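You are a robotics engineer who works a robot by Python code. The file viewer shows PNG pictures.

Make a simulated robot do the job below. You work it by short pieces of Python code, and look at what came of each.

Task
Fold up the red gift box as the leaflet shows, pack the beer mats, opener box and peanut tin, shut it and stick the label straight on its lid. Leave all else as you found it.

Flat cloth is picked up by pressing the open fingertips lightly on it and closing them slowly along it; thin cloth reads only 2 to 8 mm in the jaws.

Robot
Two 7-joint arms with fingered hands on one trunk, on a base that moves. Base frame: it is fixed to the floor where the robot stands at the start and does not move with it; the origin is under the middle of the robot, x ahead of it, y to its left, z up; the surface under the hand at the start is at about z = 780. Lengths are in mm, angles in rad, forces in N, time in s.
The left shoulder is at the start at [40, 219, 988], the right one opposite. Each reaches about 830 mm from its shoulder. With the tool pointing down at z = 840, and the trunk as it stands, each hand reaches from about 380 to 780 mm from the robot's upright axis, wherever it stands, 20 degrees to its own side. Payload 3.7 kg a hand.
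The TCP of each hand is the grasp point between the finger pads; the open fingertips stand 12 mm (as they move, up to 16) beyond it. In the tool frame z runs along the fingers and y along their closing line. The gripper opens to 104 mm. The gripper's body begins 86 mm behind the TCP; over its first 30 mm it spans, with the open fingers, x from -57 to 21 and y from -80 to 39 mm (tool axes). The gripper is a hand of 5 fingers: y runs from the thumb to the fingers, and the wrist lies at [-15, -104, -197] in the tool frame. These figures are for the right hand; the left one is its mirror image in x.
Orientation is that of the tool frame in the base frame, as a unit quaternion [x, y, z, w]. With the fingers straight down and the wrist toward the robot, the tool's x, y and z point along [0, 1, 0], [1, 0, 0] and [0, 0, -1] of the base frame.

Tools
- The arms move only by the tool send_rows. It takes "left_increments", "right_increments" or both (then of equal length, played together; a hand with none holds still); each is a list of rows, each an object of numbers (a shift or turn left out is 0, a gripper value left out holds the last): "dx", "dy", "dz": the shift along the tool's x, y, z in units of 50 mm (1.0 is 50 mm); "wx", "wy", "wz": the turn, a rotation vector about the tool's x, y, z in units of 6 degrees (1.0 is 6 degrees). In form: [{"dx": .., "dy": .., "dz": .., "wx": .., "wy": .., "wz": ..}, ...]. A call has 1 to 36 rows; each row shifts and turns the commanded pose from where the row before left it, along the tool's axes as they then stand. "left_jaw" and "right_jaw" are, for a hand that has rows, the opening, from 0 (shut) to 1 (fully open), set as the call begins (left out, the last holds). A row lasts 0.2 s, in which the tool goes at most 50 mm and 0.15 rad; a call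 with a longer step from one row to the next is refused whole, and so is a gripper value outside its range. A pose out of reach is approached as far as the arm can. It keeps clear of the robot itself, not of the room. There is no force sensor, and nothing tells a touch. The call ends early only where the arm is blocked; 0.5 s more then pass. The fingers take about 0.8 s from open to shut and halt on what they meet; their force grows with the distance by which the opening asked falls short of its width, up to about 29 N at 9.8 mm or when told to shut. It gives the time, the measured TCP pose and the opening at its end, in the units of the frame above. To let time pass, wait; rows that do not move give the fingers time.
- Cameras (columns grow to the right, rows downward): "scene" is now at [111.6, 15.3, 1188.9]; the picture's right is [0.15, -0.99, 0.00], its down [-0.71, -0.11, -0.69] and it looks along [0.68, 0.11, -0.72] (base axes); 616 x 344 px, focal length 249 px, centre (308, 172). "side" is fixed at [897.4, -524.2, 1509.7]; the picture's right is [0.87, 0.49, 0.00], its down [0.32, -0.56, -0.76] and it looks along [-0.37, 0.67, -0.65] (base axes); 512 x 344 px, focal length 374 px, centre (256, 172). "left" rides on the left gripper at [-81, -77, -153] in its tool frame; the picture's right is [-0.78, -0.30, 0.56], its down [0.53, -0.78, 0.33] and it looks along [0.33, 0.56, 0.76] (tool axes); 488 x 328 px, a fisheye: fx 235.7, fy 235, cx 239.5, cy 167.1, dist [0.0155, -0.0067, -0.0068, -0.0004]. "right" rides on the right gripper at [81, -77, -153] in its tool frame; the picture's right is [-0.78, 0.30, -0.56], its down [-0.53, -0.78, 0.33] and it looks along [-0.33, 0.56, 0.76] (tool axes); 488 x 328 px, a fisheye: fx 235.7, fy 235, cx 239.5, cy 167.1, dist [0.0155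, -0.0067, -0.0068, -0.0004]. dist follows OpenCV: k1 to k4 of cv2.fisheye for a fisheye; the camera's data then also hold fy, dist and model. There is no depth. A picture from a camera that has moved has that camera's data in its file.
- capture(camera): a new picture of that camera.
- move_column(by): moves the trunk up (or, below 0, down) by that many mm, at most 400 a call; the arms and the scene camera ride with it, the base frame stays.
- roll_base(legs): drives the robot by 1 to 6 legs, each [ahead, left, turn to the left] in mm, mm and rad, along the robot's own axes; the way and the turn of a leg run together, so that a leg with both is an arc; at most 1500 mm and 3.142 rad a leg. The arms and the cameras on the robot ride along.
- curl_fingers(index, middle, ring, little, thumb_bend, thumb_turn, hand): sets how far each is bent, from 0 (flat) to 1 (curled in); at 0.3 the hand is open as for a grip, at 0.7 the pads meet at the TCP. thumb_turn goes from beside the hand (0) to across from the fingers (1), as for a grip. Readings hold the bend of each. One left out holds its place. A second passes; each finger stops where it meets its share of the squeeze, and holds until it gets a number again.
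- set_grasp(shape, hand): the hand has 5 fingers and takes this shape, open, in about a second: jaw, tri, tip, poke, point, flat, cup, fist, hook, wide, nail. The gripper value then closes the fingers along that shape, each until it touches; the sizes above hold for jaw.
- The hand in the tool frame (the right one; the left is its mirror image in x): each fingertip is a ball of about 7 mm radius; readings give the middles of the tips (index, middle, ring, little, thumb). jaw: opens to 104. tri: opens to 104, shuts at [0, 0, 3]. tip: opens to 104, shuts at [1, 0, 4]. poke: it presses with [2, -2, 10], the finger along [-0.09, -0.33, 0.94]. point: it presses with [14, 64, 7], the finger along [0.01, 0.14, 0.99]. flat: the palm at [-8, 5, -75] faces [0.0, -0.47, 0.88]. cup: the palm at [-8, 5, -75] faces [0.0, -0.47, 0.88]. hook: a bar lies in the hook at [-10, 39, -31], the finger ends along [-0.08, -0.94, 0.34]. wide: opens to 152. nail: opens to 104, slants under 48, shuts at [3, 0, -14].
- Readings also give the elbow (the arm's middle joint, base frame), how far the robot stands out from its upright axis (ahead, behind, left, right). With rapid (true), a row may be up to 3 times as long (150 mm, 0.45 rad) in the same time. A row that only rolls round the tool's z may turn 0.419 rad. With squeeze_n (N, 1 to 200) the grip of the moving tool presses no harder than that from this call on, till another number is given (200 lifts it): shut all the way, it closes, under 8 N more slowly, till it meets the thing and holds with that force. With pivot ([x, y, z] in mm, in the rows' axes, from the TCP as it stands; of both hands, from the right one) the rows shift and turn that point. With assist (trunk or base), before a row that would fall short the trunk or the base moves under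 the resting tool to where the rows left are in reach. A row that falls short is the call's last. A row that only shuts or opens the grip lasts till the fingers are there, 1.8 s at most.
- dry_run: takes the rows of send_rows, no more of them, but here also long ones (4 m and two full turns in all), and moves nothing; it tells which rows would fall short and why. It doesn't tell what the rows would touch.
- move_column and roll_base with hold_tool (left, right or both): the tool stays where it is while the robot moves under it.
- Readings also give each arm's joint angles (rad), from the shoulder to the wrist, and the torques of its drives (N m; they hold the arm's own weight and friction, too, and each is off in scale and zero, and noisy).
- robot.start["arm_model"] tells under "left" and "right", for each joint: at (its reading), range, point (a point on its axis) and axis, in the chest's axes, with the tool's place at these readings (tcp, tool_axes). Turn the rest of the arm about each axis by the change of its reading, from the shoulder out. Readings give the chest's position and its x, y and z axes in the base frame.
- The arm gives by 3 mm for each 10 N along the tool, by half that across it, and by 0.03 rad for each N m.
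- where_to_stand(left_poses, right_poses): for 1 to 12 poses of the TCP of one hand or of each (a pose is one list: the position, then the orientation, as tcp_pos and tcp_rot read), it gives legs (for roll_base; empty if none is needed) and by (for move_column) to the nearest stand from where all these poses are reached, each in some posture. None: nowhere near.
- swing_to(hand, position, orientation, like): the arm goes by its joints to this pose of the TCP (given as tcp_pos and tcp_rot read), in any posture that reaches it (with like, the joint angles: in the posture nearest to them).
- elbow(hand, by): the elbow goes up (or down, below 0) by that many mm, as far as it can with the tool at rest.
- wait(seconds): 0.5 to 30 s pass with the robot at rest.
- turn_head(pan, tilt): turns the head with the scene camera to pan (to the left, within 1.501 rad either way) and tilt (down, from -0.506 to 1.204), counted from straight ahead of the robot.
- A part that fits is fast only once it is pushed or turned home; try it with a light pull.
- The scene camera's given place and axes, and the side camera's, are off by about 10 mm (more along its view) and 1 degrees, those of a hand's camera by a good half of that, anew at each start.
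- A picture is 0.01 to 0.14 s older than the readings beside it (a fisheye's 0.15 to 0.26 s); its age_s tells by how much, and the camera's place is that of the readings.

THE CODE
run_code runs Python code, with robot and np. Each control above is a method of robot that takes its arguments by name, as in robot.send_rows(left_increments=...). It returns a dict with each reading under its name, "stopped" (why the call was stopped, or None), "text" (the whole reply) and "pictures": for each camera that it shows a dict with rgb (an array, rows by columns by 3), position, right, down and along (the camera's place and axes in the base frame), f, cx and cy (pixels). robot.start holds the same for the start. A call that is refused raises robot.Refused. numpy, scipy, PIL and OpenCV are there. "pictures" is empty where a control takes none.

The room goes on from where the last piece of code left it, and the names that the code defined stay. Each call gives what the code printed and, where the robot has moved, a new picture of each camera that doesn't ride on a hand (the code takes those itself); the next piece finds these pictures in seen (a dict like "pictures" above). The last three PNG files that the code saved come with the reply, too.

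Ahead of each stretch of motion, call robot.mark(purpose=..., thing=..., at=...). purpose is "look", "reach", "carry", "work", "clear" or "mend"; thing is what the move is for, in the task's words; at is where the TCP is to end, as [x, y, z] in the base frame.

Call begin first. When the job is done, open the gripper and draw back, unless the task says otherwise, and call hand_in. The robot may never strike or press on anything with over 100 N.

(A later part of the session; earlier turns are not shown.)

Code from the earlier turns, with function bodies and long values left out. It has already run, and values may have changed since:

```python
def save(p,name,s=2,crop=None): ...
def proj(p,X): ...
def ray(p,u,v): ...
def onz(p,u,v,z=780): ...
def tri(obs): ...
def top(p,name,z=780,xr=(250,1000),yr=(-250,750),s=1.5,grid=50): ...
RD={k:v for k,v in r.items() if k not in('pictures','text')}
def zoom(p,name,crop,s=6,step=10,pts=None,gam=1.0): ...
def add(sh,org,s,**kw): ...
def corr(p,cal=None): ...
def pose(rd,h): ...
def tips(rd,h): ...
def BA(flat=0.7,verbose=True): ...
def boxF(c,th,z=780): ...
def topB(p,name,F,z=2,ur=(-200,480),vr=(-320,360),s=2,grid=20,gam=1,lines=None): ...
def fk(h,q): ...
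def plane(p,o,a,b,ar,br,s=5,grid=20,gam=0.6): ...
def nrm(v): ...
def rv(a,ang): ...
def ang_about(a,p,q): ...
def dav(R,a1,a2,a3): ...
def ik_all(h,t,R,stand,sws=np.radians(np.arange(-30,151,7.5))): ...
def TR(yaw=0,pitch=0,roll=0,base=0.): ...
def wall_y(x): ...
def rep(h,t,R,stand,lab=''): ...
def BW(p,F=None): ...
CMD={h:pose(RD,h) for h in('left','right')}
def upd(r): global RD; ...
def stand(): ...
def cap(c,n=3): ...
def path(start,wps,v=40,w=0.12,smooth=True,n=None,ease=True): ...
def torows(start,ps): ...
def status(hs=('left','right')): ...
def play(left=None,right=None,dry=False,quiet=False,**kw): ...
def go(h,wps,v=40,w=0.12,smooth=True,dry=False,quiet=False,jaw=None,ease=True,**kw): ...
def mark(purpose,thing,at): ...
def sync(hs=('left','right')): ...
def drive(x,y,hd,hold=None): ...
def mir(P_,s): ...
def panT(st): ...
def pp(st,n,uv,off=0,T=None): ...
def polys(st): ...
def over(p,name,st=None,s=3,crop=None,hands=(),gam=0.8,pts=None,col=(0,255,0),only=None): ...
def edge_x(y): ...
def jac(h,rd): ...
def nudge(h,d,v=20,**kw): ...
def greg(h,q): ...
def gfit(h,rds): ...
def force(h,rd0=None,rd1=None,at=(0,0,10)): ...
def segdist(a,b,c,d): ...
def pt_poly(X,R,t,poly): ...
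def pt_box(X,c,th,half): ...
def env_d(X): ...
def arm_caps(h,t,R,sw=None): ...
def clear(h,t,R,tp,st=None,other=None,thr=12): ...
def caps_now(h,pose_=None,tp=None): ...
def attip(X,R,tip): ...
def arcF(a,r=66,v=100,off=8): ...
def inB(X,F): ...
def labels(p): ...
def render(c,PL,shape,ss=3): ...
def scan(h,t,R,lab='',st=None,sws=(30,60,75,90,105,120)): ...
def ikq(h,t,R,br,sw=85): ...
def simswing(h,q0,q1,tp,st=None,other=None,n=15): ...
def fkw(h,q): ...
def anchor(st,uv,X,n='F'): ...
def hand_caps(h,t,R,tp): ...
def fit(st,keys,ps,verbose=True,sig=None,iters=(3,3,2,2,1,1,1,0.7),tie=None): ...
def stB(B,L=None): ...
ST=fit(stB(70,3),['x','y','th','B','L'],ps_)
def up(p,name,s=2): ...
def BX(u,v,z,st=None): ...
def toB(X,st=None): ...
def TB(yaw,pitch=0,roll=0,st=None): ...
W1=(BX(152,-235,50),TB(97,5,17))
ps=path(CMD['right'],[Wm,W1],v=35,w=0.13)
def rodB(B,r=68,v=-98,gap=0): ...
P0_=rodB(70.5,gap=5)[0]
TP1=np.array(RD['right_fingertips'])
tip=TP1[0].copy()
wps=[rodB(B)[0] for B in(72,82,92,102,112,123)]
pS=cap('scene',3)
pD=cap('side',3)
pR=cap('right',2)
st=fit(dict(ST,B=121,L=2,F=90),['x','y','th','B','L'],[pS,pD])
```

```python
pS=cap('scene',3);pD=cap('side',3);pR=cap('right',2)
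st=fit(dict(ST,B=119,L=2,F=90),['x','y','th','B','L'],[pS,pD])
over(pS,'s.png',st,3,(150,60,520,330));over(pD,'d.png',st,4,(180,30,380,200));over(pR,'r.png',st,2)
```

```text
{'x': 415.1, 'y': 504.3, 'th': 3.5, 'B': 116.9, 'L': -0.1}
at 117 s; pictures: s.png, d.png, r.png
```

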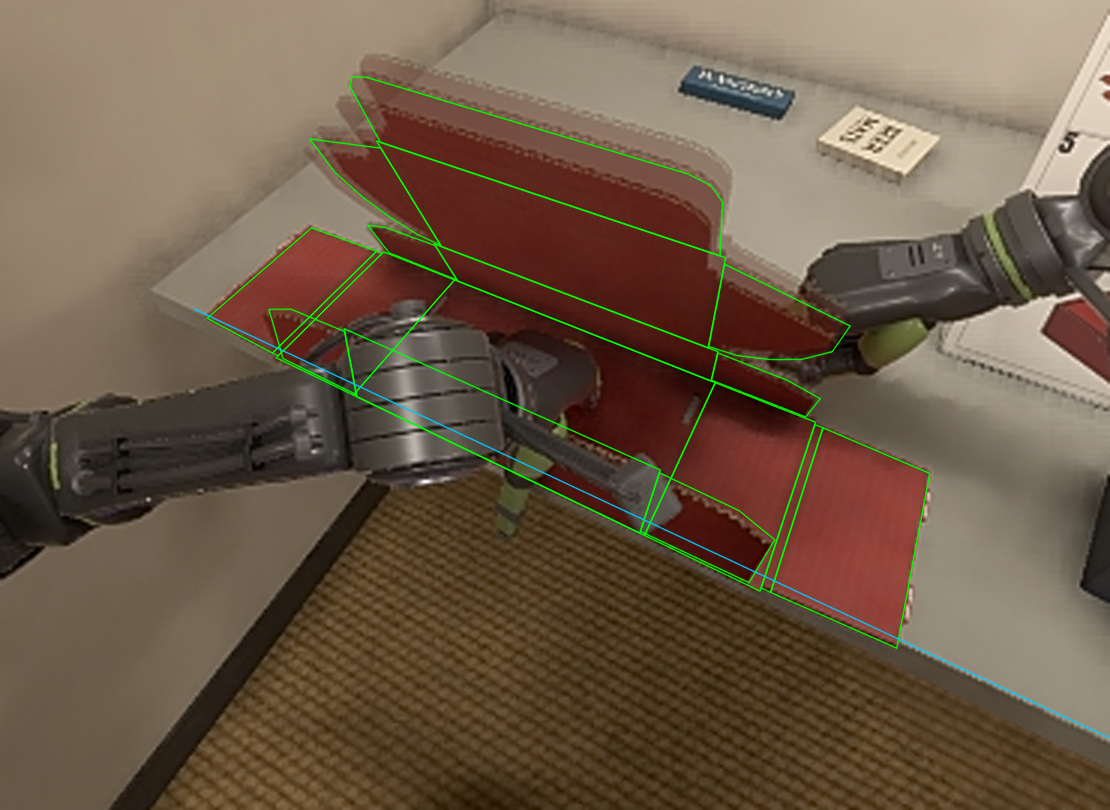

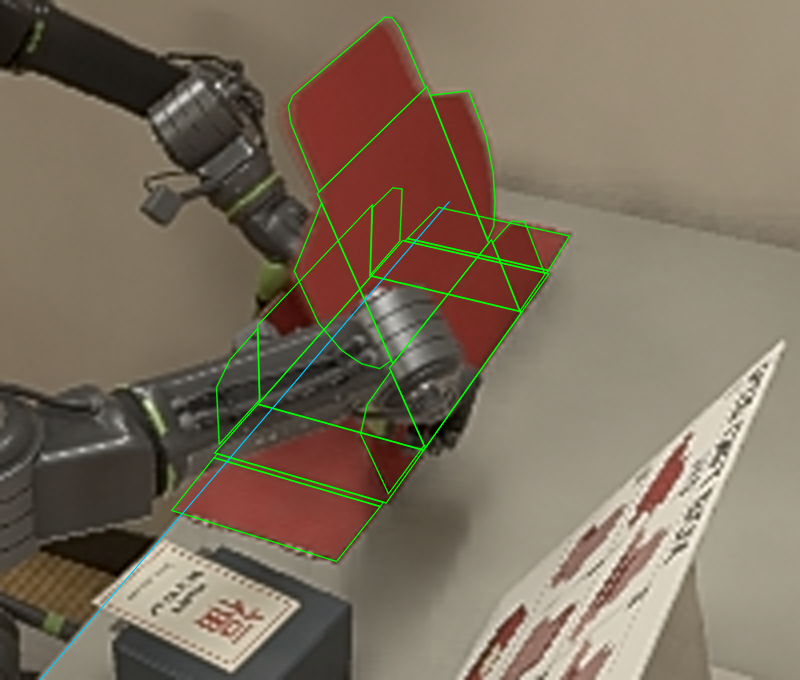

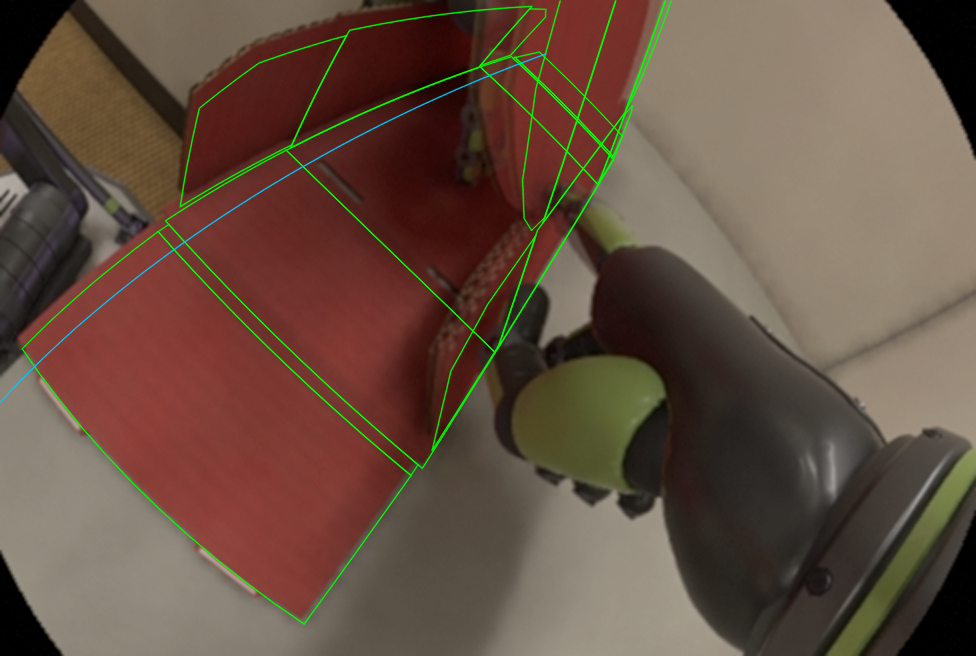

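```python
fr=[];txt=[]
for i in range(8):
    c_=robot.capture(camera='right');fr.append(c_['pictures']['right']['rgb'][0:220,180:400]);txt.append(c_['text'][:120])
print(txt[0]);print({k:v for k,v in c_.items() if k not in('pictures','text')})
im=np.vstack([np.hstack(fr[:4]),np.hstack(fr[4:])]);save(im,'r.png',1.7)
print({k:RD[k] for k in RD if 'right' in k and ('bend' in k or 'curl' in k or 'finger' in k)})
```

```text
taken
{'stopped': None, 'taken': ''}
{'right_bend': [0.0, 0.9, 0.9, 0.91, 1.0, 0.89], 'right_fingertips': [[12.9, 98.2, -26.7], [-9.6, -14.1, -38.6], [-23.7, -17.2, -43.7], [-39.8, -17.1, -50.2], [14.8, 36.2, -33.8]]}
at 120 s; pictures: r.png
```

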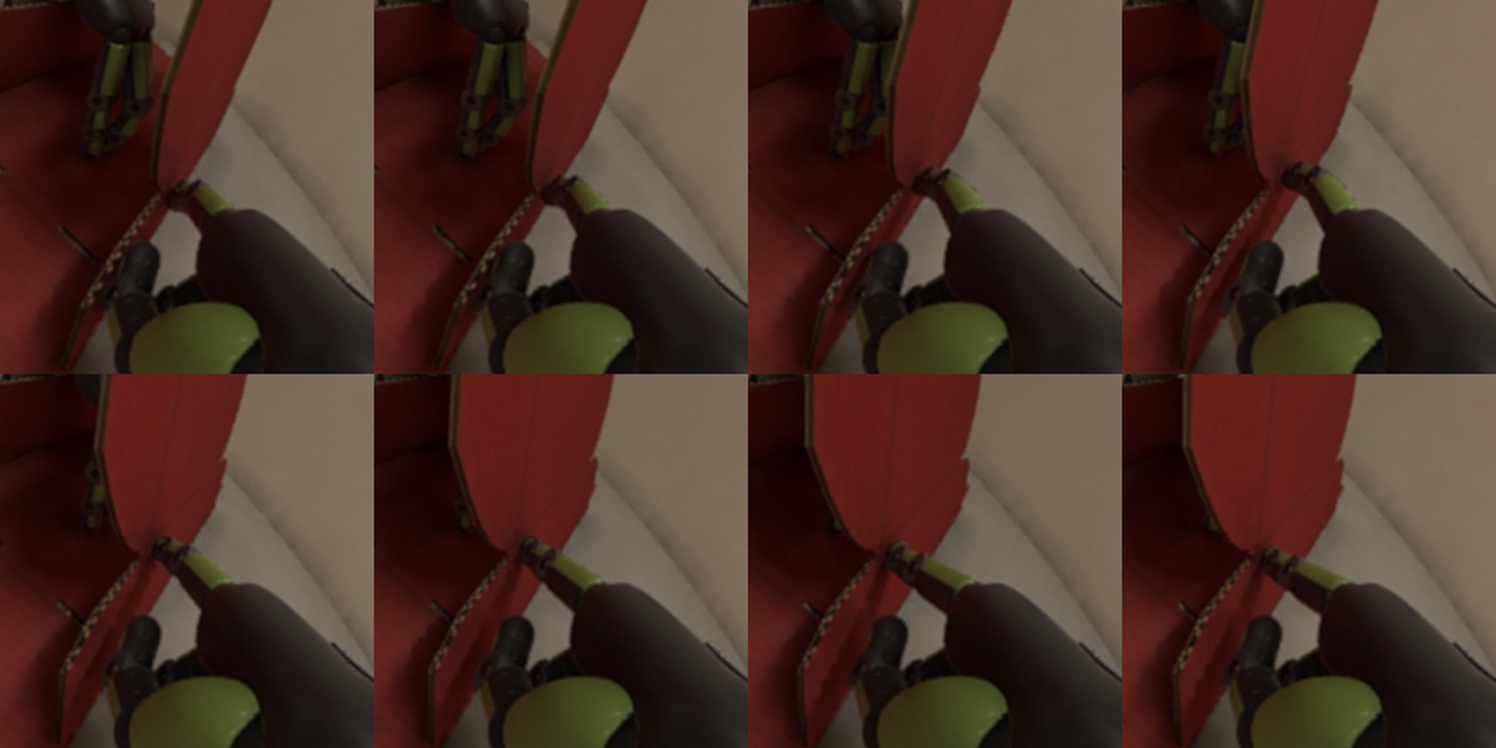

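```python
r=upd(robot.wait(seconds=0.5));print(RD['right_bend'],RD['right_fingertips'][0],RD['time'])
seq=[]
for i in range(10):
    seq.append(cap('side',1))
r=upd(robot.wait(seconds=0.5));print(RD['right_bend'],RD['right_fingertips'][0],RD['time'])
for p in seq:
    s_=fit(dict(st,B=119,L=2),['B'],[p],iters=(3,2,1,1))
```

```text
[0.0, 0.9, 0.9, 0.91, 1.0, 0.89] [19.2, 102.6, -35.1] 120.3
[0.0, 0.9, 0.9, 0.91, 1.0, 0.89] [17.5, 101.8, -31.8] 121.6
{'B': 121.4}
{'B': 122.1}
{'B': 121.3}
{'B': 118.0}
{'B': 115.8}
{'B': 113.0}
{'B': 113.0}
{'B': 113.0}
{'B': 113.0}
{'B': 113.0}
at 122 s; pictures: scene, side
```

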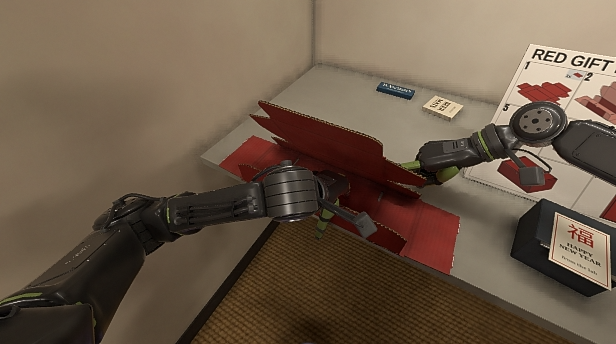

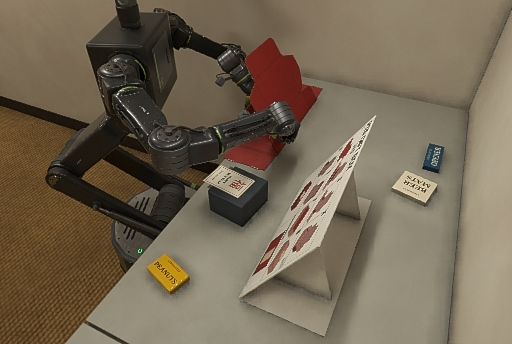

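```python
r=go('right',[rodB(127.5)[0]],v=6,w=0.06)
seq=[cap('side',1) for i in range(14)]
print(RD['right_fingertips'][0])
wps=[rodB(B)[0] for B in(118,108,98,88)]+[rodB(80,gap=3)[0]]
r=go('right',wps,v=14,w=0.06)
print([round(float(fit(dict(st,B=123,L=1),['B'],[p],iters=(3,3,2,1),verbose=False)['B']),1) for p in seq])
print(RD['right_fingertips'][0])
pS=cap('scene',3);pD=cap('side',3);pR=cap('right',2)
st=fit(dict(ST,B=85,L=2,F=90),['x','y','th','B','L'],[pS,pD])
over(pS,'s.png',st,3,(150,20,520,330));over(pD,'d.png',st,4,(180,20,380,200));over(pR,'r.png',st,2)
```

```text
right [502.4 323.2 806. ] err [ 1.9 -0.7 -1.2] [ 0.1  0.1 -0.3] w 52.6 elbow [411.4, -44.4, 1004.8] q [1.431, 0.949, -1.503, 1.648, 2.039, -1.011, -0.894] tau [12.81, 0.59, 7.34, 1.31, 0.93, -0.08, 0.02]
t 123.0 wallgap 154 chest [-4.7, 275.1, 1033.8]
[20.4, 102.8, -35.0]
right [553.6 325.3 810.3] err [ 1.3 -0.6 -1.1] [0.4 0.2 0.1] w 45.9 elbow [431.8, 19.2, 1000.2] q [1.426, 0.733, -1.452, 1.148, 2.206, -1.337, -1.047] tau [16.86, 0.91, 7.01, 0.96, 0.87, 0.22, 0.19]
t 124.9 wallgap 154 chest [-4.6, 275.2, 1033.8]
[126.3, 126.3, 126.3, 126.3, 126.3, 126.3, 126.3, 126.3, 126.3, 126.3, 126.3, 126.3, 126.3, 126.3]
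[11.8, 96.0, -24.7]
{'x': 414.2, 'y': 504.8, 'th': 3.7, 'B': 95.0, 'L': 2.2}
at 125 s; pictures: scene, side, s.png, d.png, r.png
```

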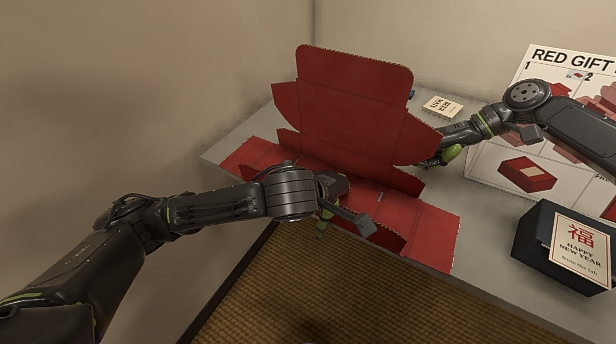

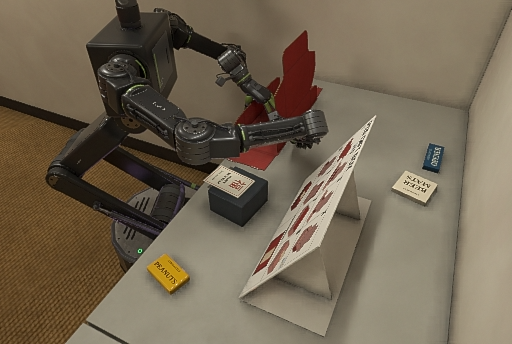

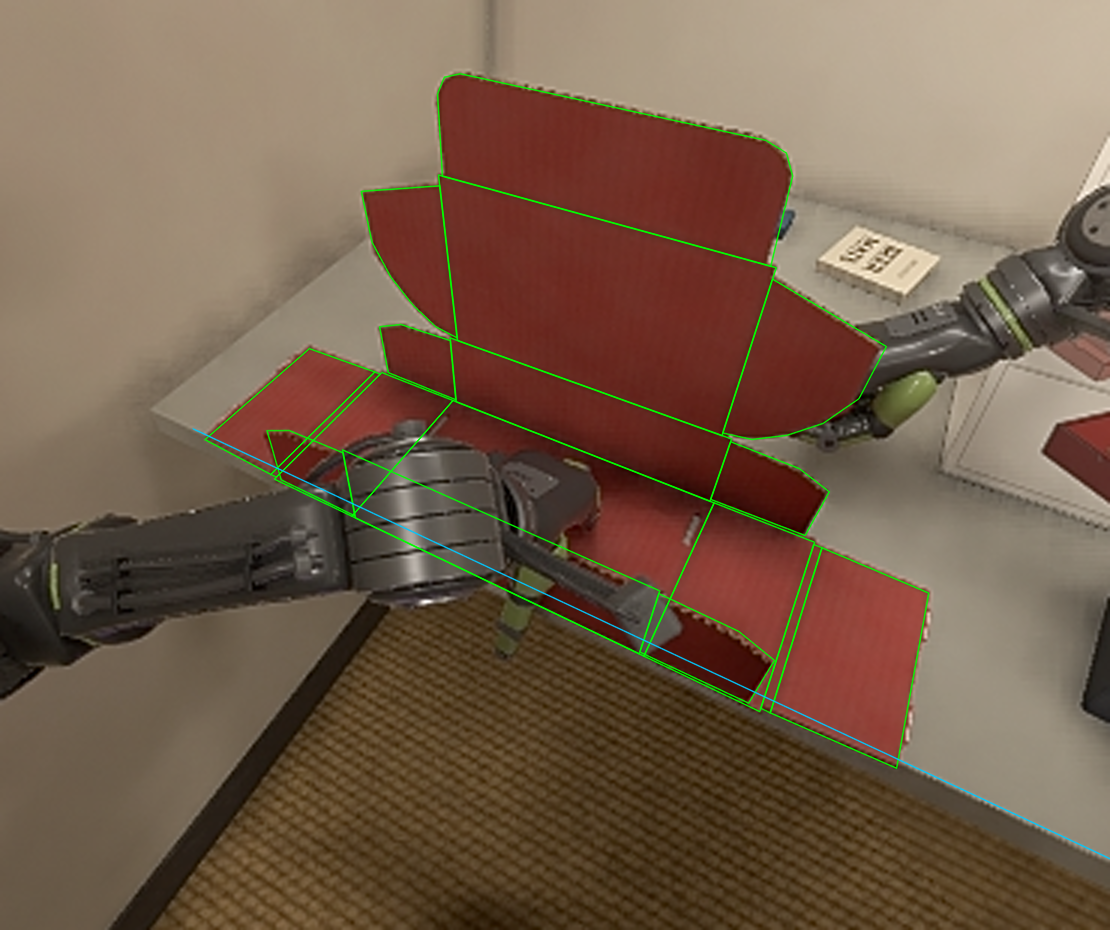

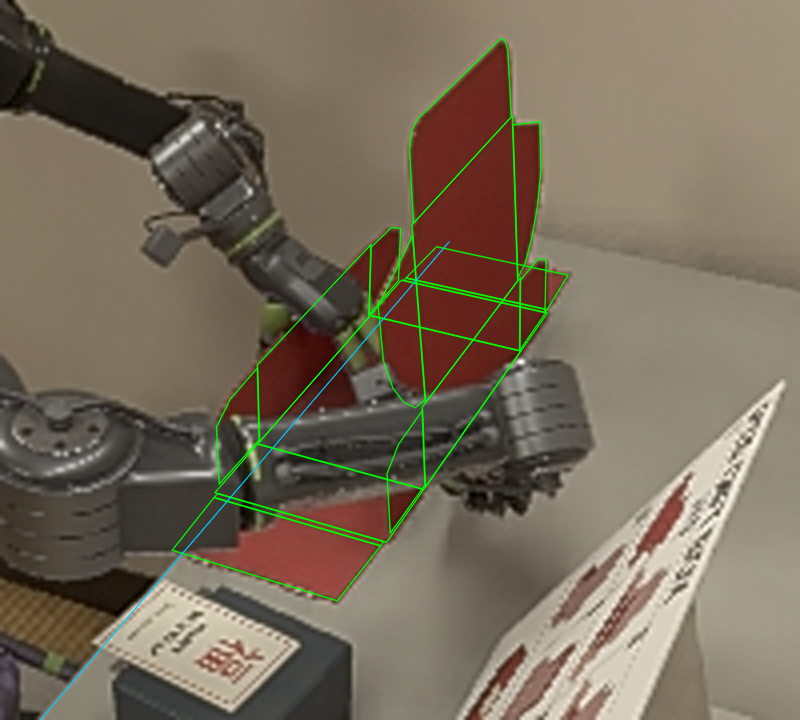

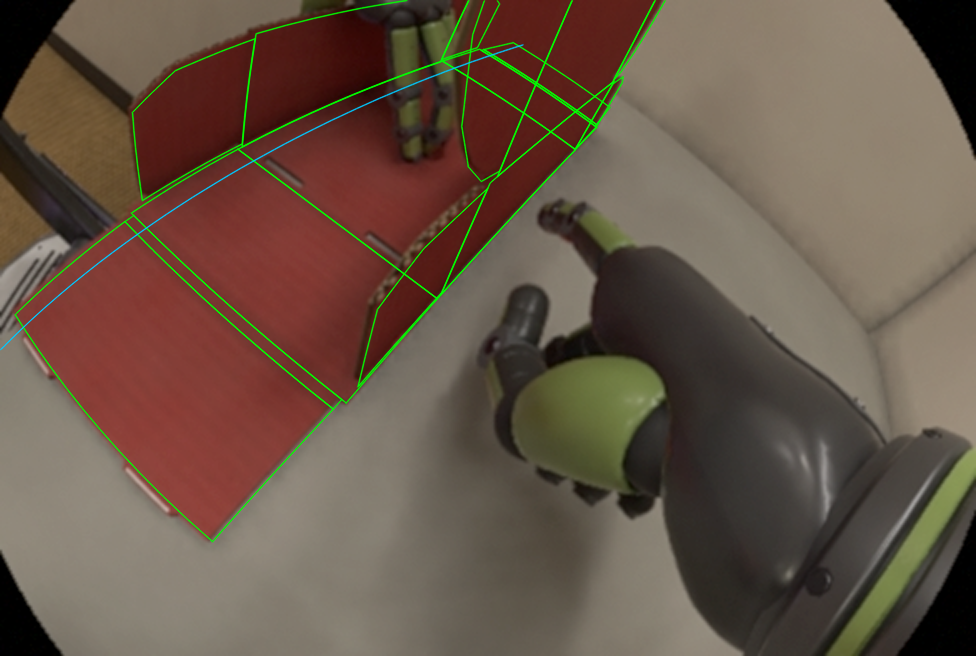

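```python
ST=dict(st,F=87)
for P_ in [(BX(-96,15,38),TB(0,3)),(BX(-96,15,38),TB(12,3)),(BX(-96,15,6),TB(8,3))]:
    rep('left',*P_,stand());E=arm_caps('left',*P_)[0][1];print(np.round(E),wall_y(E[0])-E[1]);print(clear('left',*P_,RD['left_fingertips'],ST,None,thr=20))
print(toB(CMD['left'][0]))
# reverse push search
for yaw in(30,40,50):
  for pit,rol in((0,0),(5,-10),(-10,0),(-10,-10)):
    o=[]
    for B in(95,52):
        s_=dict(ST,B=B);X=pp(s_,'B',(76.5+66,-100),8.3);P_=attip(X,TB(yaw,pit,rol),tip)
        o.append(clear('right',*P_,TP1,s_,caps_now('left',(BX(-87,15,6),TB(5,3))),thr=16))
    print(yaw,pit,rol,o);
rep('right',*attip(pp(ST,'B',(76.5+66,-100),8.3),TB(40,0,0),tip),stand())
```

```text
l wristloc [291. 135. -23.] d=267  sw 22..142 best 45 m=0.14 q=[ 0.7  0.5 -0.7  2.4  0.6 -1.8  0.7] wallgap 75..249
[ 57. 719. 850.] 135.82364139522747
p3/F:16 f3/F:19
           l wristloc [282. 113. -23.] d=266  sw -15..150 best 60 m=0.14 q=[ 0.9  0.6 -1.   2.4  0.6 -1.8  1.1] wallgap 89..439
[ 77. 713. 857.] 142.89600195862283
p3/F:8 f3/F:10 p2/F:15
           l wristloc [285. 121. -55.] d=270  sw -15..142 best 45 m=0.15 q=[ 0.6  0.5 -0.8  2.4  0.4 -1.8  0.8] wallgap 85..434
[ 52. 725. 856.] 128.79485272209365
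p3/F:-9 palm/F:-8 p2/F:-3 f0/bot:-2 f1/bot:-2 f0/table:-1 f1/table:-0
[-57.8 -39.2  -2.5]
30 0 0 ['f0/B:0 f0/L:4 f0/Dr:7 f0/eBr:10', 'f0/B:0 f0/L:5 f0/Dr:10 f0/eBr:11']
30 5 -10 ['cam/o.cam:-2 f0/B:0 f0/L:5 f0/Dr:9 f0/eBr:11', 'f0/B:0 f0/L:5 f0/Dr:10 f0/eBr:11']
30 -10 0 ['f0/B:0 f0/L:3 f0/Dr:6 f0/eBr:10 palm/Dr:11 p0/Dr:11 p0/L:11', 'f0/B:0 f0/L:5 f0/Dr:10 f0/eBr:11']
30 -10 -10 ['f0/B:0 f0/L:4 f0/Dr:8 f0/eBr:11 p0/L:15 p0/Dr:15 palm/Dr:16', 'f0/B:0 f0/L:5 f0/Dr:10 f0/eBr:11']
40 0 0 ['f0/B:0 f0/L:4 f0/Dr:6 f0/eBr:10 palm/Dr:12 p0/Dr:14 p0/L:15', 'f0/B:0 f0/L:5 f0/Dr:10 f0/eBr:11']
40 5 -10 ['f0/B:0 f0/L:5 f0/Dr:8 f0/eBr:11', 'f0/B:0 f0/L:5 f0/Dr:10 f0/eBr:11']
40 -10 0 ['palm/Dr:-1 f0/B:0 f0/L:3 f0/Dr:5 p2/Dr:9 p0/Dr:9 p0/L:10', 'f0/B:0 f0/L:5 f0/Dr:10 f0/eBr:11']
40 -10 -10 ['f0/B:0 palm/Dr:4 f0/L:4 f0/Dr:7 f0/eBr:11 p3/Dr:11 p0/L:13', 'f0/B:0 f0/L:5 f0/Dr:10 f0/eBr:11']
50 0 0 ['f0/B:0 f0/L:4 palm/Dr:5 f0/Dr:5 f0/eBr:8 p2/Dr:9 p0/Dr:11', 'f0/B:0 f0/L:5 f0/Dr:10 f0/eBr:11']
50 5 -10 ['f0/B:0 f0/L:4 f0/Dr:7 palm/Dr:8 f0/eBr:10 p2/Dr:16', 'f0/B:0 f0/L:5 f0/Dr:10 f0/eBr:11']
50 -10 0 ['palm/Dr:-8 p2/Dr:-3 f0/B:0 f0/L:3 f0/Dr:4 p3/Dr:6 p0/Dr:7', 'f0/B:0 f0/L:5 f0/Dr:10 f0/eBr:11']
50 -10 -10 ['palm/Dr:-9 p3/Dr:-2 f0/B:0 f0/L:3 p2/Dr:5 f0/Dr:6 f0/eBr:10', 'f0/B:0 f0/L:5 f0/Dr:10 f0/eBr:11']
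           r wristloc [ 316. -175.  -15.] d=282  sw 30..135 best 53 m=0.20 q=[ 0.8  0.7 -0.7  2.3  0.7 -1.7  0.8]
at 125 s; pictures: none, as the robot has not moved
```

```python
S2=dict(ST,x=ST['x']-9,th=ST['th']-2,B=86,F=86)
def A(u,v,z,yaw,pit=0,rol=0,tp=None,st=None): return attip(BX(u,v,z,st),TB(yaw,pit,rol,st),tip if tp is None else tp)
Z3=np.zeros(3)
RP={'rev':A(60,-100,66,40,8,0,st=S2),'rev2':A(110,-100,58,40,8,0,st=S2),'eB0':A(100,-172,38,92,3,0,st=S2),'eB1':A(26,-94,38,92,3,0,st=S2),'eF0':A(-100,-172,38,75,3,0,st=S2),'eF1':A(-26,-94,38,80,3,0,st=S2),
 'fl0':A(-66,-182,-14,30,32,0,st=S2),'fl1':A(-66,-150,55,30,32,0,st=S2),'ro0':A(-10,-260,110,90,20,0,Z3,S2),'ro1':A(-10,-117,40,90,0,0,Z3,S2)}
LP={'hold':A(-87,15,0,0,3,0,Z3,S2)}
def marg(h,P_,sd):
    s=ik_all(h,*P_,sd,np.radians(np.arange(-30,151,15)))
    if h=='left': s=[a for a in s if wall_y(a[2][0])-a[2][1]>115]
    return max([a[3] for a in s],default=-1)
res=[]
for x in(-60,-100,-140,-180):
  for y in(230,275,320):
    for hd in(10,25,40):
        sd=(x,y,np.radians(hd),1036)
        m=[marg('right',P_,sd) for P_ in RP.values()]+[marg('left',P_,sd) for P_ in LP.values()]
        res.append((min(m),x,y,hd,np.round(m,2)))
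for a in sorted(res,key=lambda a:-a[0])[:12]: print(a)
print({k:RD[k] for k in RD if 'stands' in k or 'out' in k or 'robot' in k})
```

```text
(np.float64(0.20390094733251152), -100, 230, 10, array([0.71, 0.83, 0.66, 0.77, 0.39, 0.86, 0.31, 0.2 , 0.84, 0.65, 0.34]))
(np.float64(0.165039564852971), -180, 230, 25, array([0.75, 0.98, 0.17, 0.85, 0.47, 0.94, 0.33, 0.21, 0.79, 0.95, 0.91]))
(np.float64(0.13808262923026904), -180, 275, 25, array([0.67, 0.89, 0.34, 0.82, 0.44, 0.88, 0.28, 0.14, 0.74, 0.95, 0.84]))
(np.float64(0.12945623138895712), -60, 230, 10, array([0.56, 0.75, 0.8 , 0.85, 0.25, 0.7 , 0.24, 0.13, 0.71, 0.69, 0.19]))
(np.float64(0.12223741429894641), -140, 230, 25, array([0.6 , 0.8 , 0.74, 0.9 , 0.32, 0.77, 0.25, 0.12, 0.83, 0.99, 0.73]))
(np.float64(0.11292136279922671), -100, 275, 10, array([0.61, 0.82, 0.7 , 0.87, 0.35, 0.79, 0.25, 0.11, 0.79, 0.78, 0.31]))
(np.float64(0.08905890783808879), -180, 320, 25, array([0.61, 0.83, 0.37, 0.79, 0.44, 0.84, 0.25, 0.09, 0.67, 0.92, 0.73]))
(np.float64(0.049471993157042427), -100, 230, 25, array([0.46, 0.65, 0.81, 0.95, 0.17, 0.61, 0.18, 0.05, 0.65, 0.92, 0.56]))
(np.float64(0.0449560654832899), -100, 320, 10, array([0.54, 0.74, 0.66, 0.84, 0.33, 0.73, 0.2 , 0.04, 0.73, 0.92, 0.3 ]))
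(np.float64(0.04474183984996438), -180, 230, 40, array([0.52, 0.72, 0.72, 0.88, 0.28, 0.7 , 0.19, 0.04, 0.79, 0.99, 0.55]))
(np.float64(0.04274803779179859), -140, 275, 25, array([0.52, 0.72, 0.7 , 0.87, 0.29, 0.7 , 0.19, 0.04, 0.78, 0.99, 0.7 ]))
(np.float64(0.03243542195943272), -60, 275, 10, array([0.47, 0.65, 0.77, 0.92, 0.2 , 0.62, 0.17, 0.03, 0.7 , 0.83, 0.16]))
{"right joints allow a turn about the tool's z of": [3.84, -0.873], 'robot x, y, heading': [-6.0, 273.7, 0.44], 'stands out': [610.0, 411.0, 416.0, 483.0]}
at 125 s; pictures: none, as the robot has not moved
```

```python
L1=(BX(-62,-39,20),TB(0,3));L2=(BX(-90,-5,32),TB(0,3))
def nud(d): return attip(pp(ST,'B',(76.5+40,-88),-8.3)+BX(-d,0,0)-BX(0,0,0),TB(102,0,2),tip)
for d in(-4,15): print(clear('right',*nud(d),TP1,ST,None,thr=20))
pl=path(CMD['left'],[L1,L2],v=18,n=6);pr=path(CMD['right'],[nud(-4)],v=12,n=6)
pr+=path(pr[-1],[nud(15)],v=5)
mark('work','red gift box',pr[-1][0])
r=play(left=pl,right=pr)
pS=cap('scene',3);pD=cap('side',3);pR=cap('right',2);pL=cap('left',2)
st=fit(dict(ST,x=ST['x']-8,th=ST['th']-1.5,B=97),['x','y','th','B','L'],[pS,pD])
over(pS,'s.png',st,3,(150,20,520,330));over(pL,'l.png',st,2);over(pR,'r.png',st,2)
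X=BX(-76.5,-182,0,st);print('overhang',edge_x(X[1])-X[0])
```

```text
f0/B:4 ft/eBr:10 p0/B:11 p0/eBr:11 p0/L:12 p0/Dr:13 f0/eBr:13
ft/eBr:-9 p0/B:-8 f0/B:-8 p0/eBr:-7 p0/L:-4 f0/eBr:-4 p0/Dr:-3
left [325.5 493.8 814.6] err [ 0.8 -0.3  1.1] [-0.3  0.2  0.1] w 103.8 elbow [76.3, 731.8, 878.8] q [0.929, 0.581, -1.018, 2.36, 0.641, -1.702, 0.99] tau [10.46, 1.49, 4.33, 2.08, -0.77, 0.45, 0.0]
right [522.9 329.1 797.5] err [-0.3 -1.8  0.7] [ 0.1 -0.1  0.2] w 45.8 elbow [421.9, -19.2, 1009.9] q [1.457, 0.857, -1.527, 1.524, 2.0, -1.093, -0.869] tau [15.19, 0.66, 7.87, 0.33, 0.79, 0.28, 0.11]
t 128.4 wallgap 124 chest [-2.2, 276.3, 1033.9]
{'x': 404.2, 'y': 506.1, 'th': 0.7, 'B': 95.7, 'L': 1.2}
overhang 32.32245461144936
at 128 s; pictures: scene, side, s.png, l.png, r.png
```

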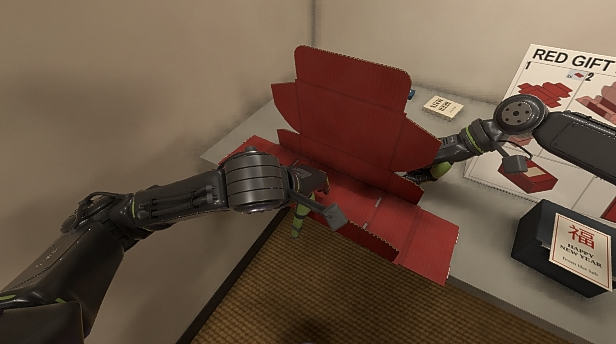

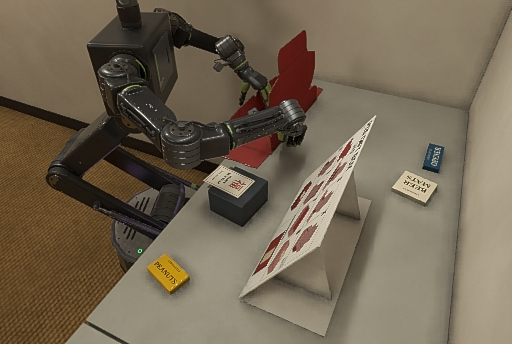

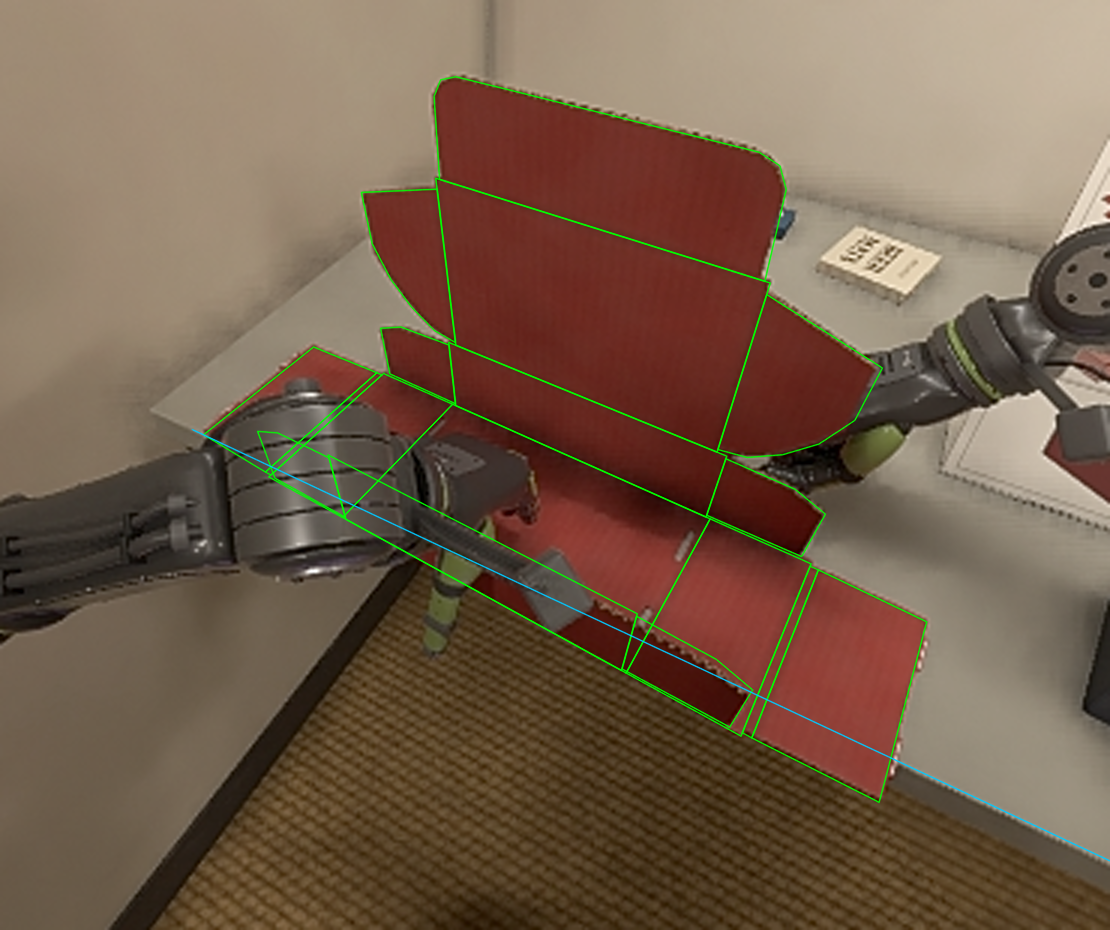

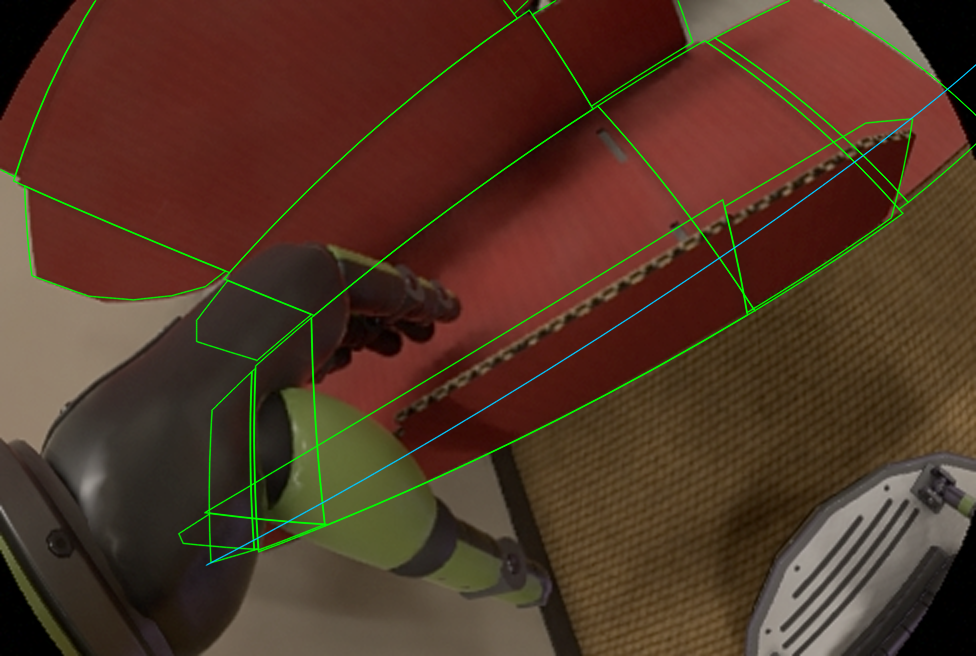

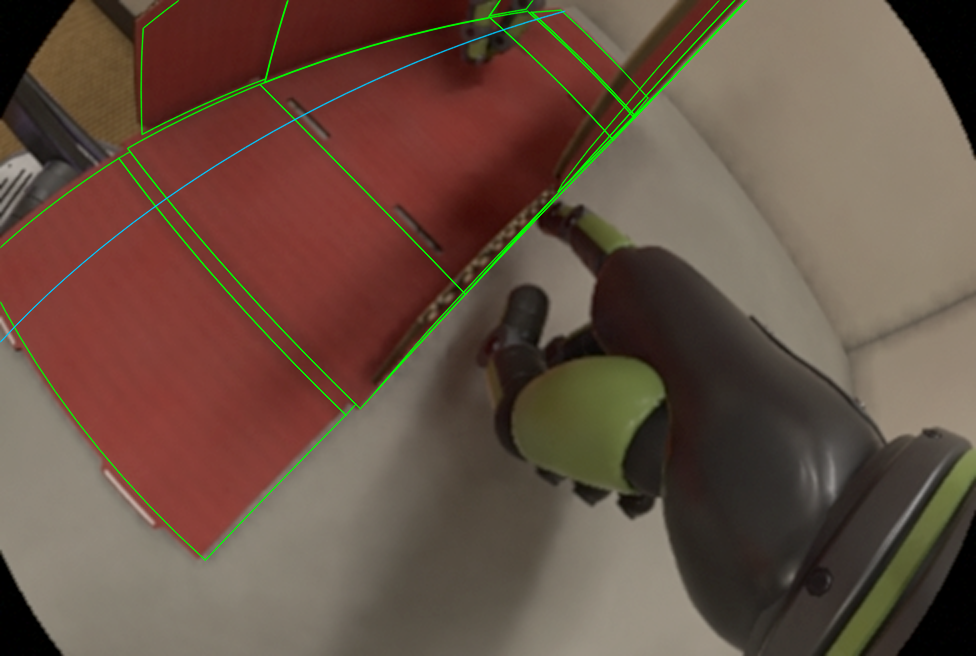

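```python
ST=dict(st)
def fitang(p,st,key,pn,a,b,uvs,rng):
    """angle that puts edge a-b of panel pn on the pixels uvs"""
    c=corr(p);best=[]
    for g in rng:
        s_=dict(st,**{key:g});T=panT(s_);X=np.linspace(pp(s_,pn,a,0,T),pp(s_,pn,b,0,T),200);uv=proj(c,X)
        best.append((np.mean([np.min(np.linalg.norm(uv-q,axis=1)) for q in uvs]),g))
    return min(best)
print(fitang(pL,ST,'F','F',(-153,-130),(-153,60),[np.array(q)/2-0.25 for q in[(440,392),(560,322),(700,237)]],np.arange(70,95,0.5)))
ST['F']=82
Wa=A(97,-150,50,100,0,4);Wb=A(85,-222,62,80,4,0)
pr=path(CMD['right'],[Wa,Wb],v=30)
oth=caps_now('left')
for t,R in pr: print(toB(t),clear('right',t,R,TP1,ST,oth,thr=14))
sd=(-140,245,np.radians(16),1036)
rep('right',*Wb,sd);rep('left',*CMD['left'],sd)
for k,P_ in RP.items(): rep('right',*P_,sd,k)
```

```text
(np.float64(0.573599972076877), np.float64(83.0))
[ 120.4 -189.5   17.2] f0/B:5 f0/eBr:12 p0/eBr:14 ft/eBr:14
[ 123.9 -215.8   21. ] f0/eBr:12 f0/B:13
[ 124.2 -242.5   24.2] 
[ 119.9 -266.2   26.5] 
[ 107.9 -288.4   28.5] 
[  90.4 -308.7   29.9] 
[  80.6 -317.8   30.4] 
           r wristloc [ 552. -340.  -35.] d=528  sw -30..120 best 82 m=0.90 q=[ 1.4  0.8 -1.4  1.2  2.  -1.1 -0.9] 
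           l wristloc [407. 150. -31.] d=376  sw -15..135 best 68 m=0.56 q=[ 1.1  0.7 -1.1  2.   0.7 -1.4  0.9] wallgap 127..433
rev        r wristloc [ 439. -134.  -46.] d=413  sw -15..142 best 60 m=0.72 q=[ 1.   0.5 -1.   1.8  0.7 -1.3  0.6] 
rev2       r wristloc [ 488. -146.  -54.] d=459  sw -22..142 best 75 m=0.94 q=[ 1.2  0.6 -1.3  1.6  0.9 -1.   0.6] 
eB0        r wristloc [ 632. -303.  -55.] d=602  sw -30..120 best 30 m=0.45 q=[ 1.3  0.3 -0.5  0.5  1.2 -1.5 -1.3] 
eB1        r wristloc [ 579. -209.  -55.] d=544  sw -30..128 best 82 m=0.89 q=[ 1.4  0.5 -1.4  1.1  1.9 -1.1 -0.9] 
eF0        r wristloc [ 377. -239.  -55.] d=344  sw 7..135 best 45 m=0.43 q=[ 0.6  0.7 -0.5  2.1  1.2 -1.5 -0.2] 
eF1        r wristloc [ 486. -188.  -55.] d=452  sw -22..135 best 75 m=0.90 q=[ 1.2  0.7 -1.2  1.6  1.5 -1.  -0.3] 
fl0        r wristloc [ 242. -158. -229.] d=313  sw -30..128 best -7 m=0.31 q=[-0.3 -0.  -0.2  2.2  0.1 -0.7 -0.2] 
fl1        r wristloc [ 250. -127. -160.] d=281  sw -22..135 best -15 m=0.19 q=[-0.2 -0.2 -0.3  2.3 -0.1 -1.  -0.2] 
ro0        r wristloc [ 495. -314.    5.] d=466  sw 0..135 best 68 m=0.86 q=[ 1.2  0.9 -1.   1.5  2.  -1.1 -0.8] 
ro1        r wristloc [ 546. -116.  -17.] d=518  sw -22..135 best 90 m=0.80 q=[ 1.5  0.4 -1.6  1.3  1.9 -1.  -0.6]
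at 128 s; pictures: none, as the robot has not moved
```

```python
ST['F']=83
mark('reach','red gift box back wall',Wb[0])
r=play(right=pr)
r=drive(-140,245,16,hold='both')
r=upd(robot.turn_head(pan=0.18,tilt=0.68))
pS=cap('scene',3);pD=cap('side',3);pR=cap('right',2);pL=cap('left',2)
st=fit(ST,['x','y','th','B','L'],[pS,pD])
over(pS,'s.png',st,3,(150,20,520,330));over(pL,'l.png',st,2);over(pR,'r.png',st,2)
```

```text
right [487.3 188.4 813.6] err [-1.2 -0.9  1.7] [-0.1  0.1  0. ] w 45.8 elbow [307.9, -163.0, 1028.3] q [1.403, 1.452, -1.503, 2.021, 1.857, -0.85, -0.545] tau [8.39, 1.0, 7.48, 0.31, 0.55, 0.59, 0.1]
t 130.4 wallgap 122 chest [-2.5, 275.3, 1036.9]
left [325.  495.3 814.3] err [0.3 1.2 0.8] [-0.2  0.3  0.4] w 103.8 elbow [11.0, 694.2, 902.0] q [0.995, 0.614, -0.953, 1.955, 0.681, -1.499, 0.822] tau [12.75, 2.08, 5.36, 2.79, -0.75, 0.41, 0.01]
right [488.7 191.1 812.3] err [0.2 1.8 0.4] [ 0.1  0.1 -0.1] w 45.8 elbow [243.8, -96.6, 1016.3] q [1.463, 0.81, -1.501, 1.208, 2.042, -1.026, -0.89] tau [16.61, 0.83, 7.53, 0.72, 0.61, 0.56, 0.19]
t 133.9 wallgap 157 chest [-137.8, 245.9, 1037.3]
[-136.8, 247.4, 0.281] (-137.8, 245.9, np.float64(0.28255805050698074), 1037.3)
{'x': 404.2, 'y': 506.9, 'th': 0.6, 'B': 96.2, 'L': 0.1}
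at 135 s; pictures: scene, side, s.png, l.png, r.png
```

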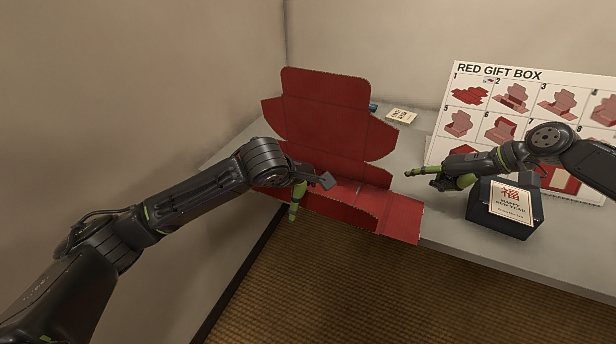

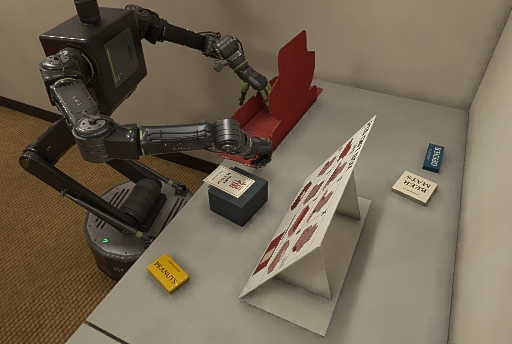

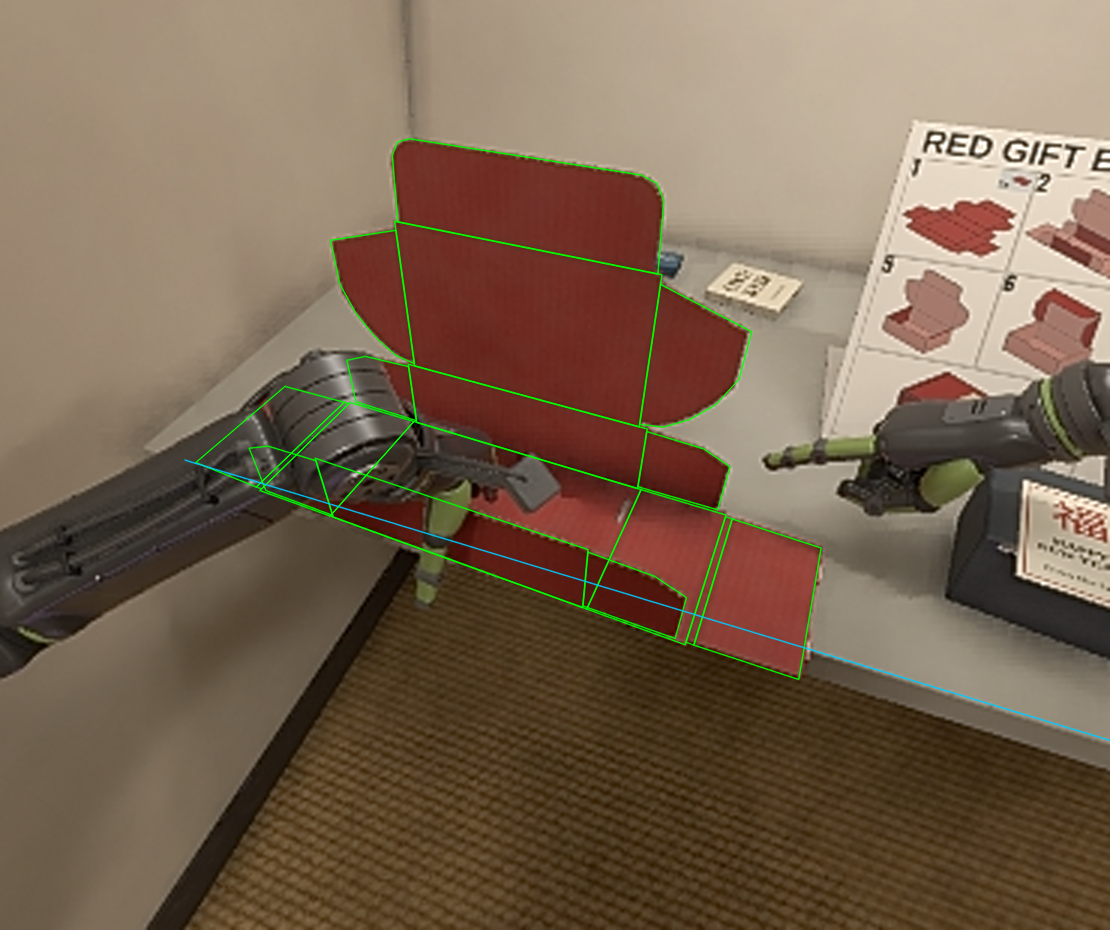

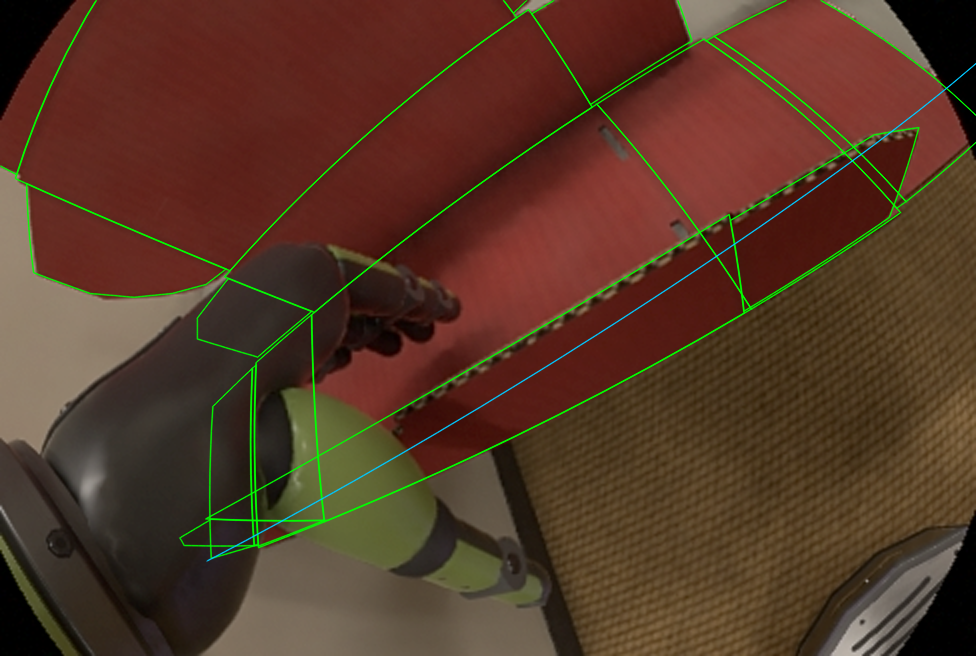

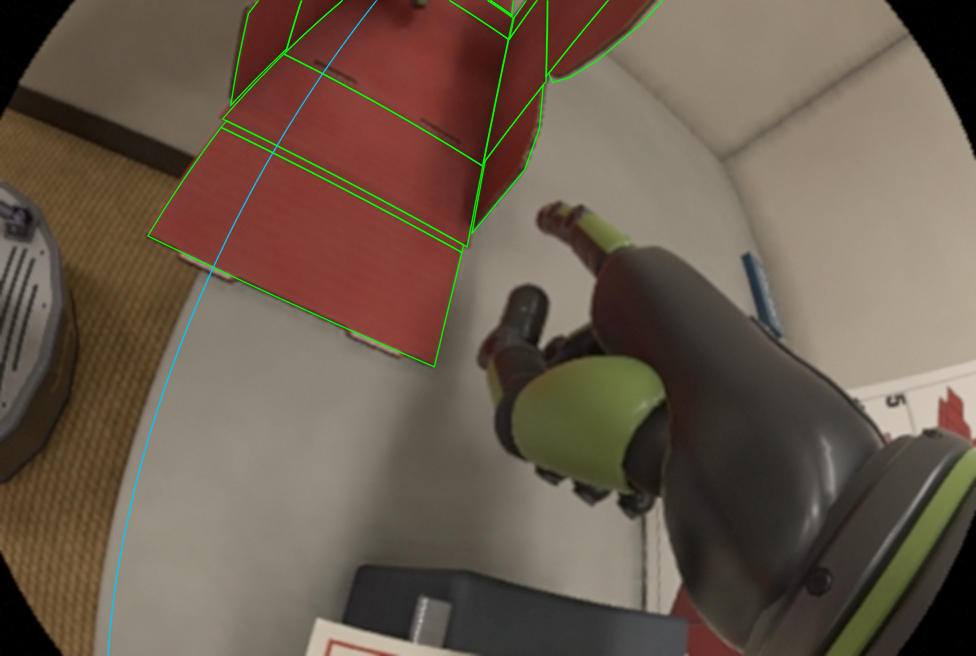

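```python
ST=dict(st,B=95.5,L=1,F=83)
for u in(-68,-73,-78,-83): print(u,clear('left',BX(u,15,7),TB(0,3),RD['left_fingertips'],ST,None,thr=20))
HL=(BX(-75,15,-2),TB(0,3))
oth=caps_now('left',(BX(-75,15,7),TB(0,3)))
def revB(B,gap=0,r=66):
    s_=dict(ST,B=B);return attip(pp(s_,'B',(76.5+r,-100),8.3+gap),TB(40,8,-3),tip),s_
pr=path(CMD['right'],[A(45,-205,68,58,7,-2),A(38,-150,70,43,8,-3),revB(95.5,5)[0]],v=30)
for t,R in pr: print(toB(t),clear('right',t,R,TP1,ST,oth,thr=14))
for B in(80,65,50): print(B,clear('right',*revB(B)[0],TP1,revB(B)[1],oth,thr=14))
```

```text
-68 f1/bot:-2 pt/F:-2 f0/bot:-1 f1/table:-0 f0/table:0 f2/bot:2 f2/table:4
-73 f1/bot:-2 f0/bot:-1 f1/table:-0 f0/table:0 f2/bot:2 pt/F:3 f2/table:4
-78 f1/bot:-2 f0/bot:-1 f1/table:-0 f0/table:0 f2/bot:2 f2/table:4 palm/F:4
-83 f1/bot:-2 f0/bot:-1 f1/table:-0 f0/table:0 f2/bot:2 palm/F:3 f2/table:4
[  67.2 -317.6   30.7] 
[  42.5 -311.8   31.2] 
[  21.7 -302.    31.6] 
[   5.3 -289.7   31.9] 
[  -9.4 -266.1   32.3] 
[ -18.4 -239.    32.5] 
[ -19.  -210.5   32. ] 
[ -11.2 -183.2   28.9] f0/B:12 f0/eBr:13 f0/L:14
[  -4.9 -170.5   26.9] f0/B:5 f0/L:9 f0/Dr:12 f0/eBr:13
80 f0/B:0 f0/L:5 f0/Dr:9 f0/eBr:11
65 f0/B:-0 f0/L:5 f0/Dr:10 f0/eBr:11
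50 f0/B:-0 f0/L:5 f0/Dr:10 f0/eBr:11
at 135 s; pictures: none, as the robot has not moved
```

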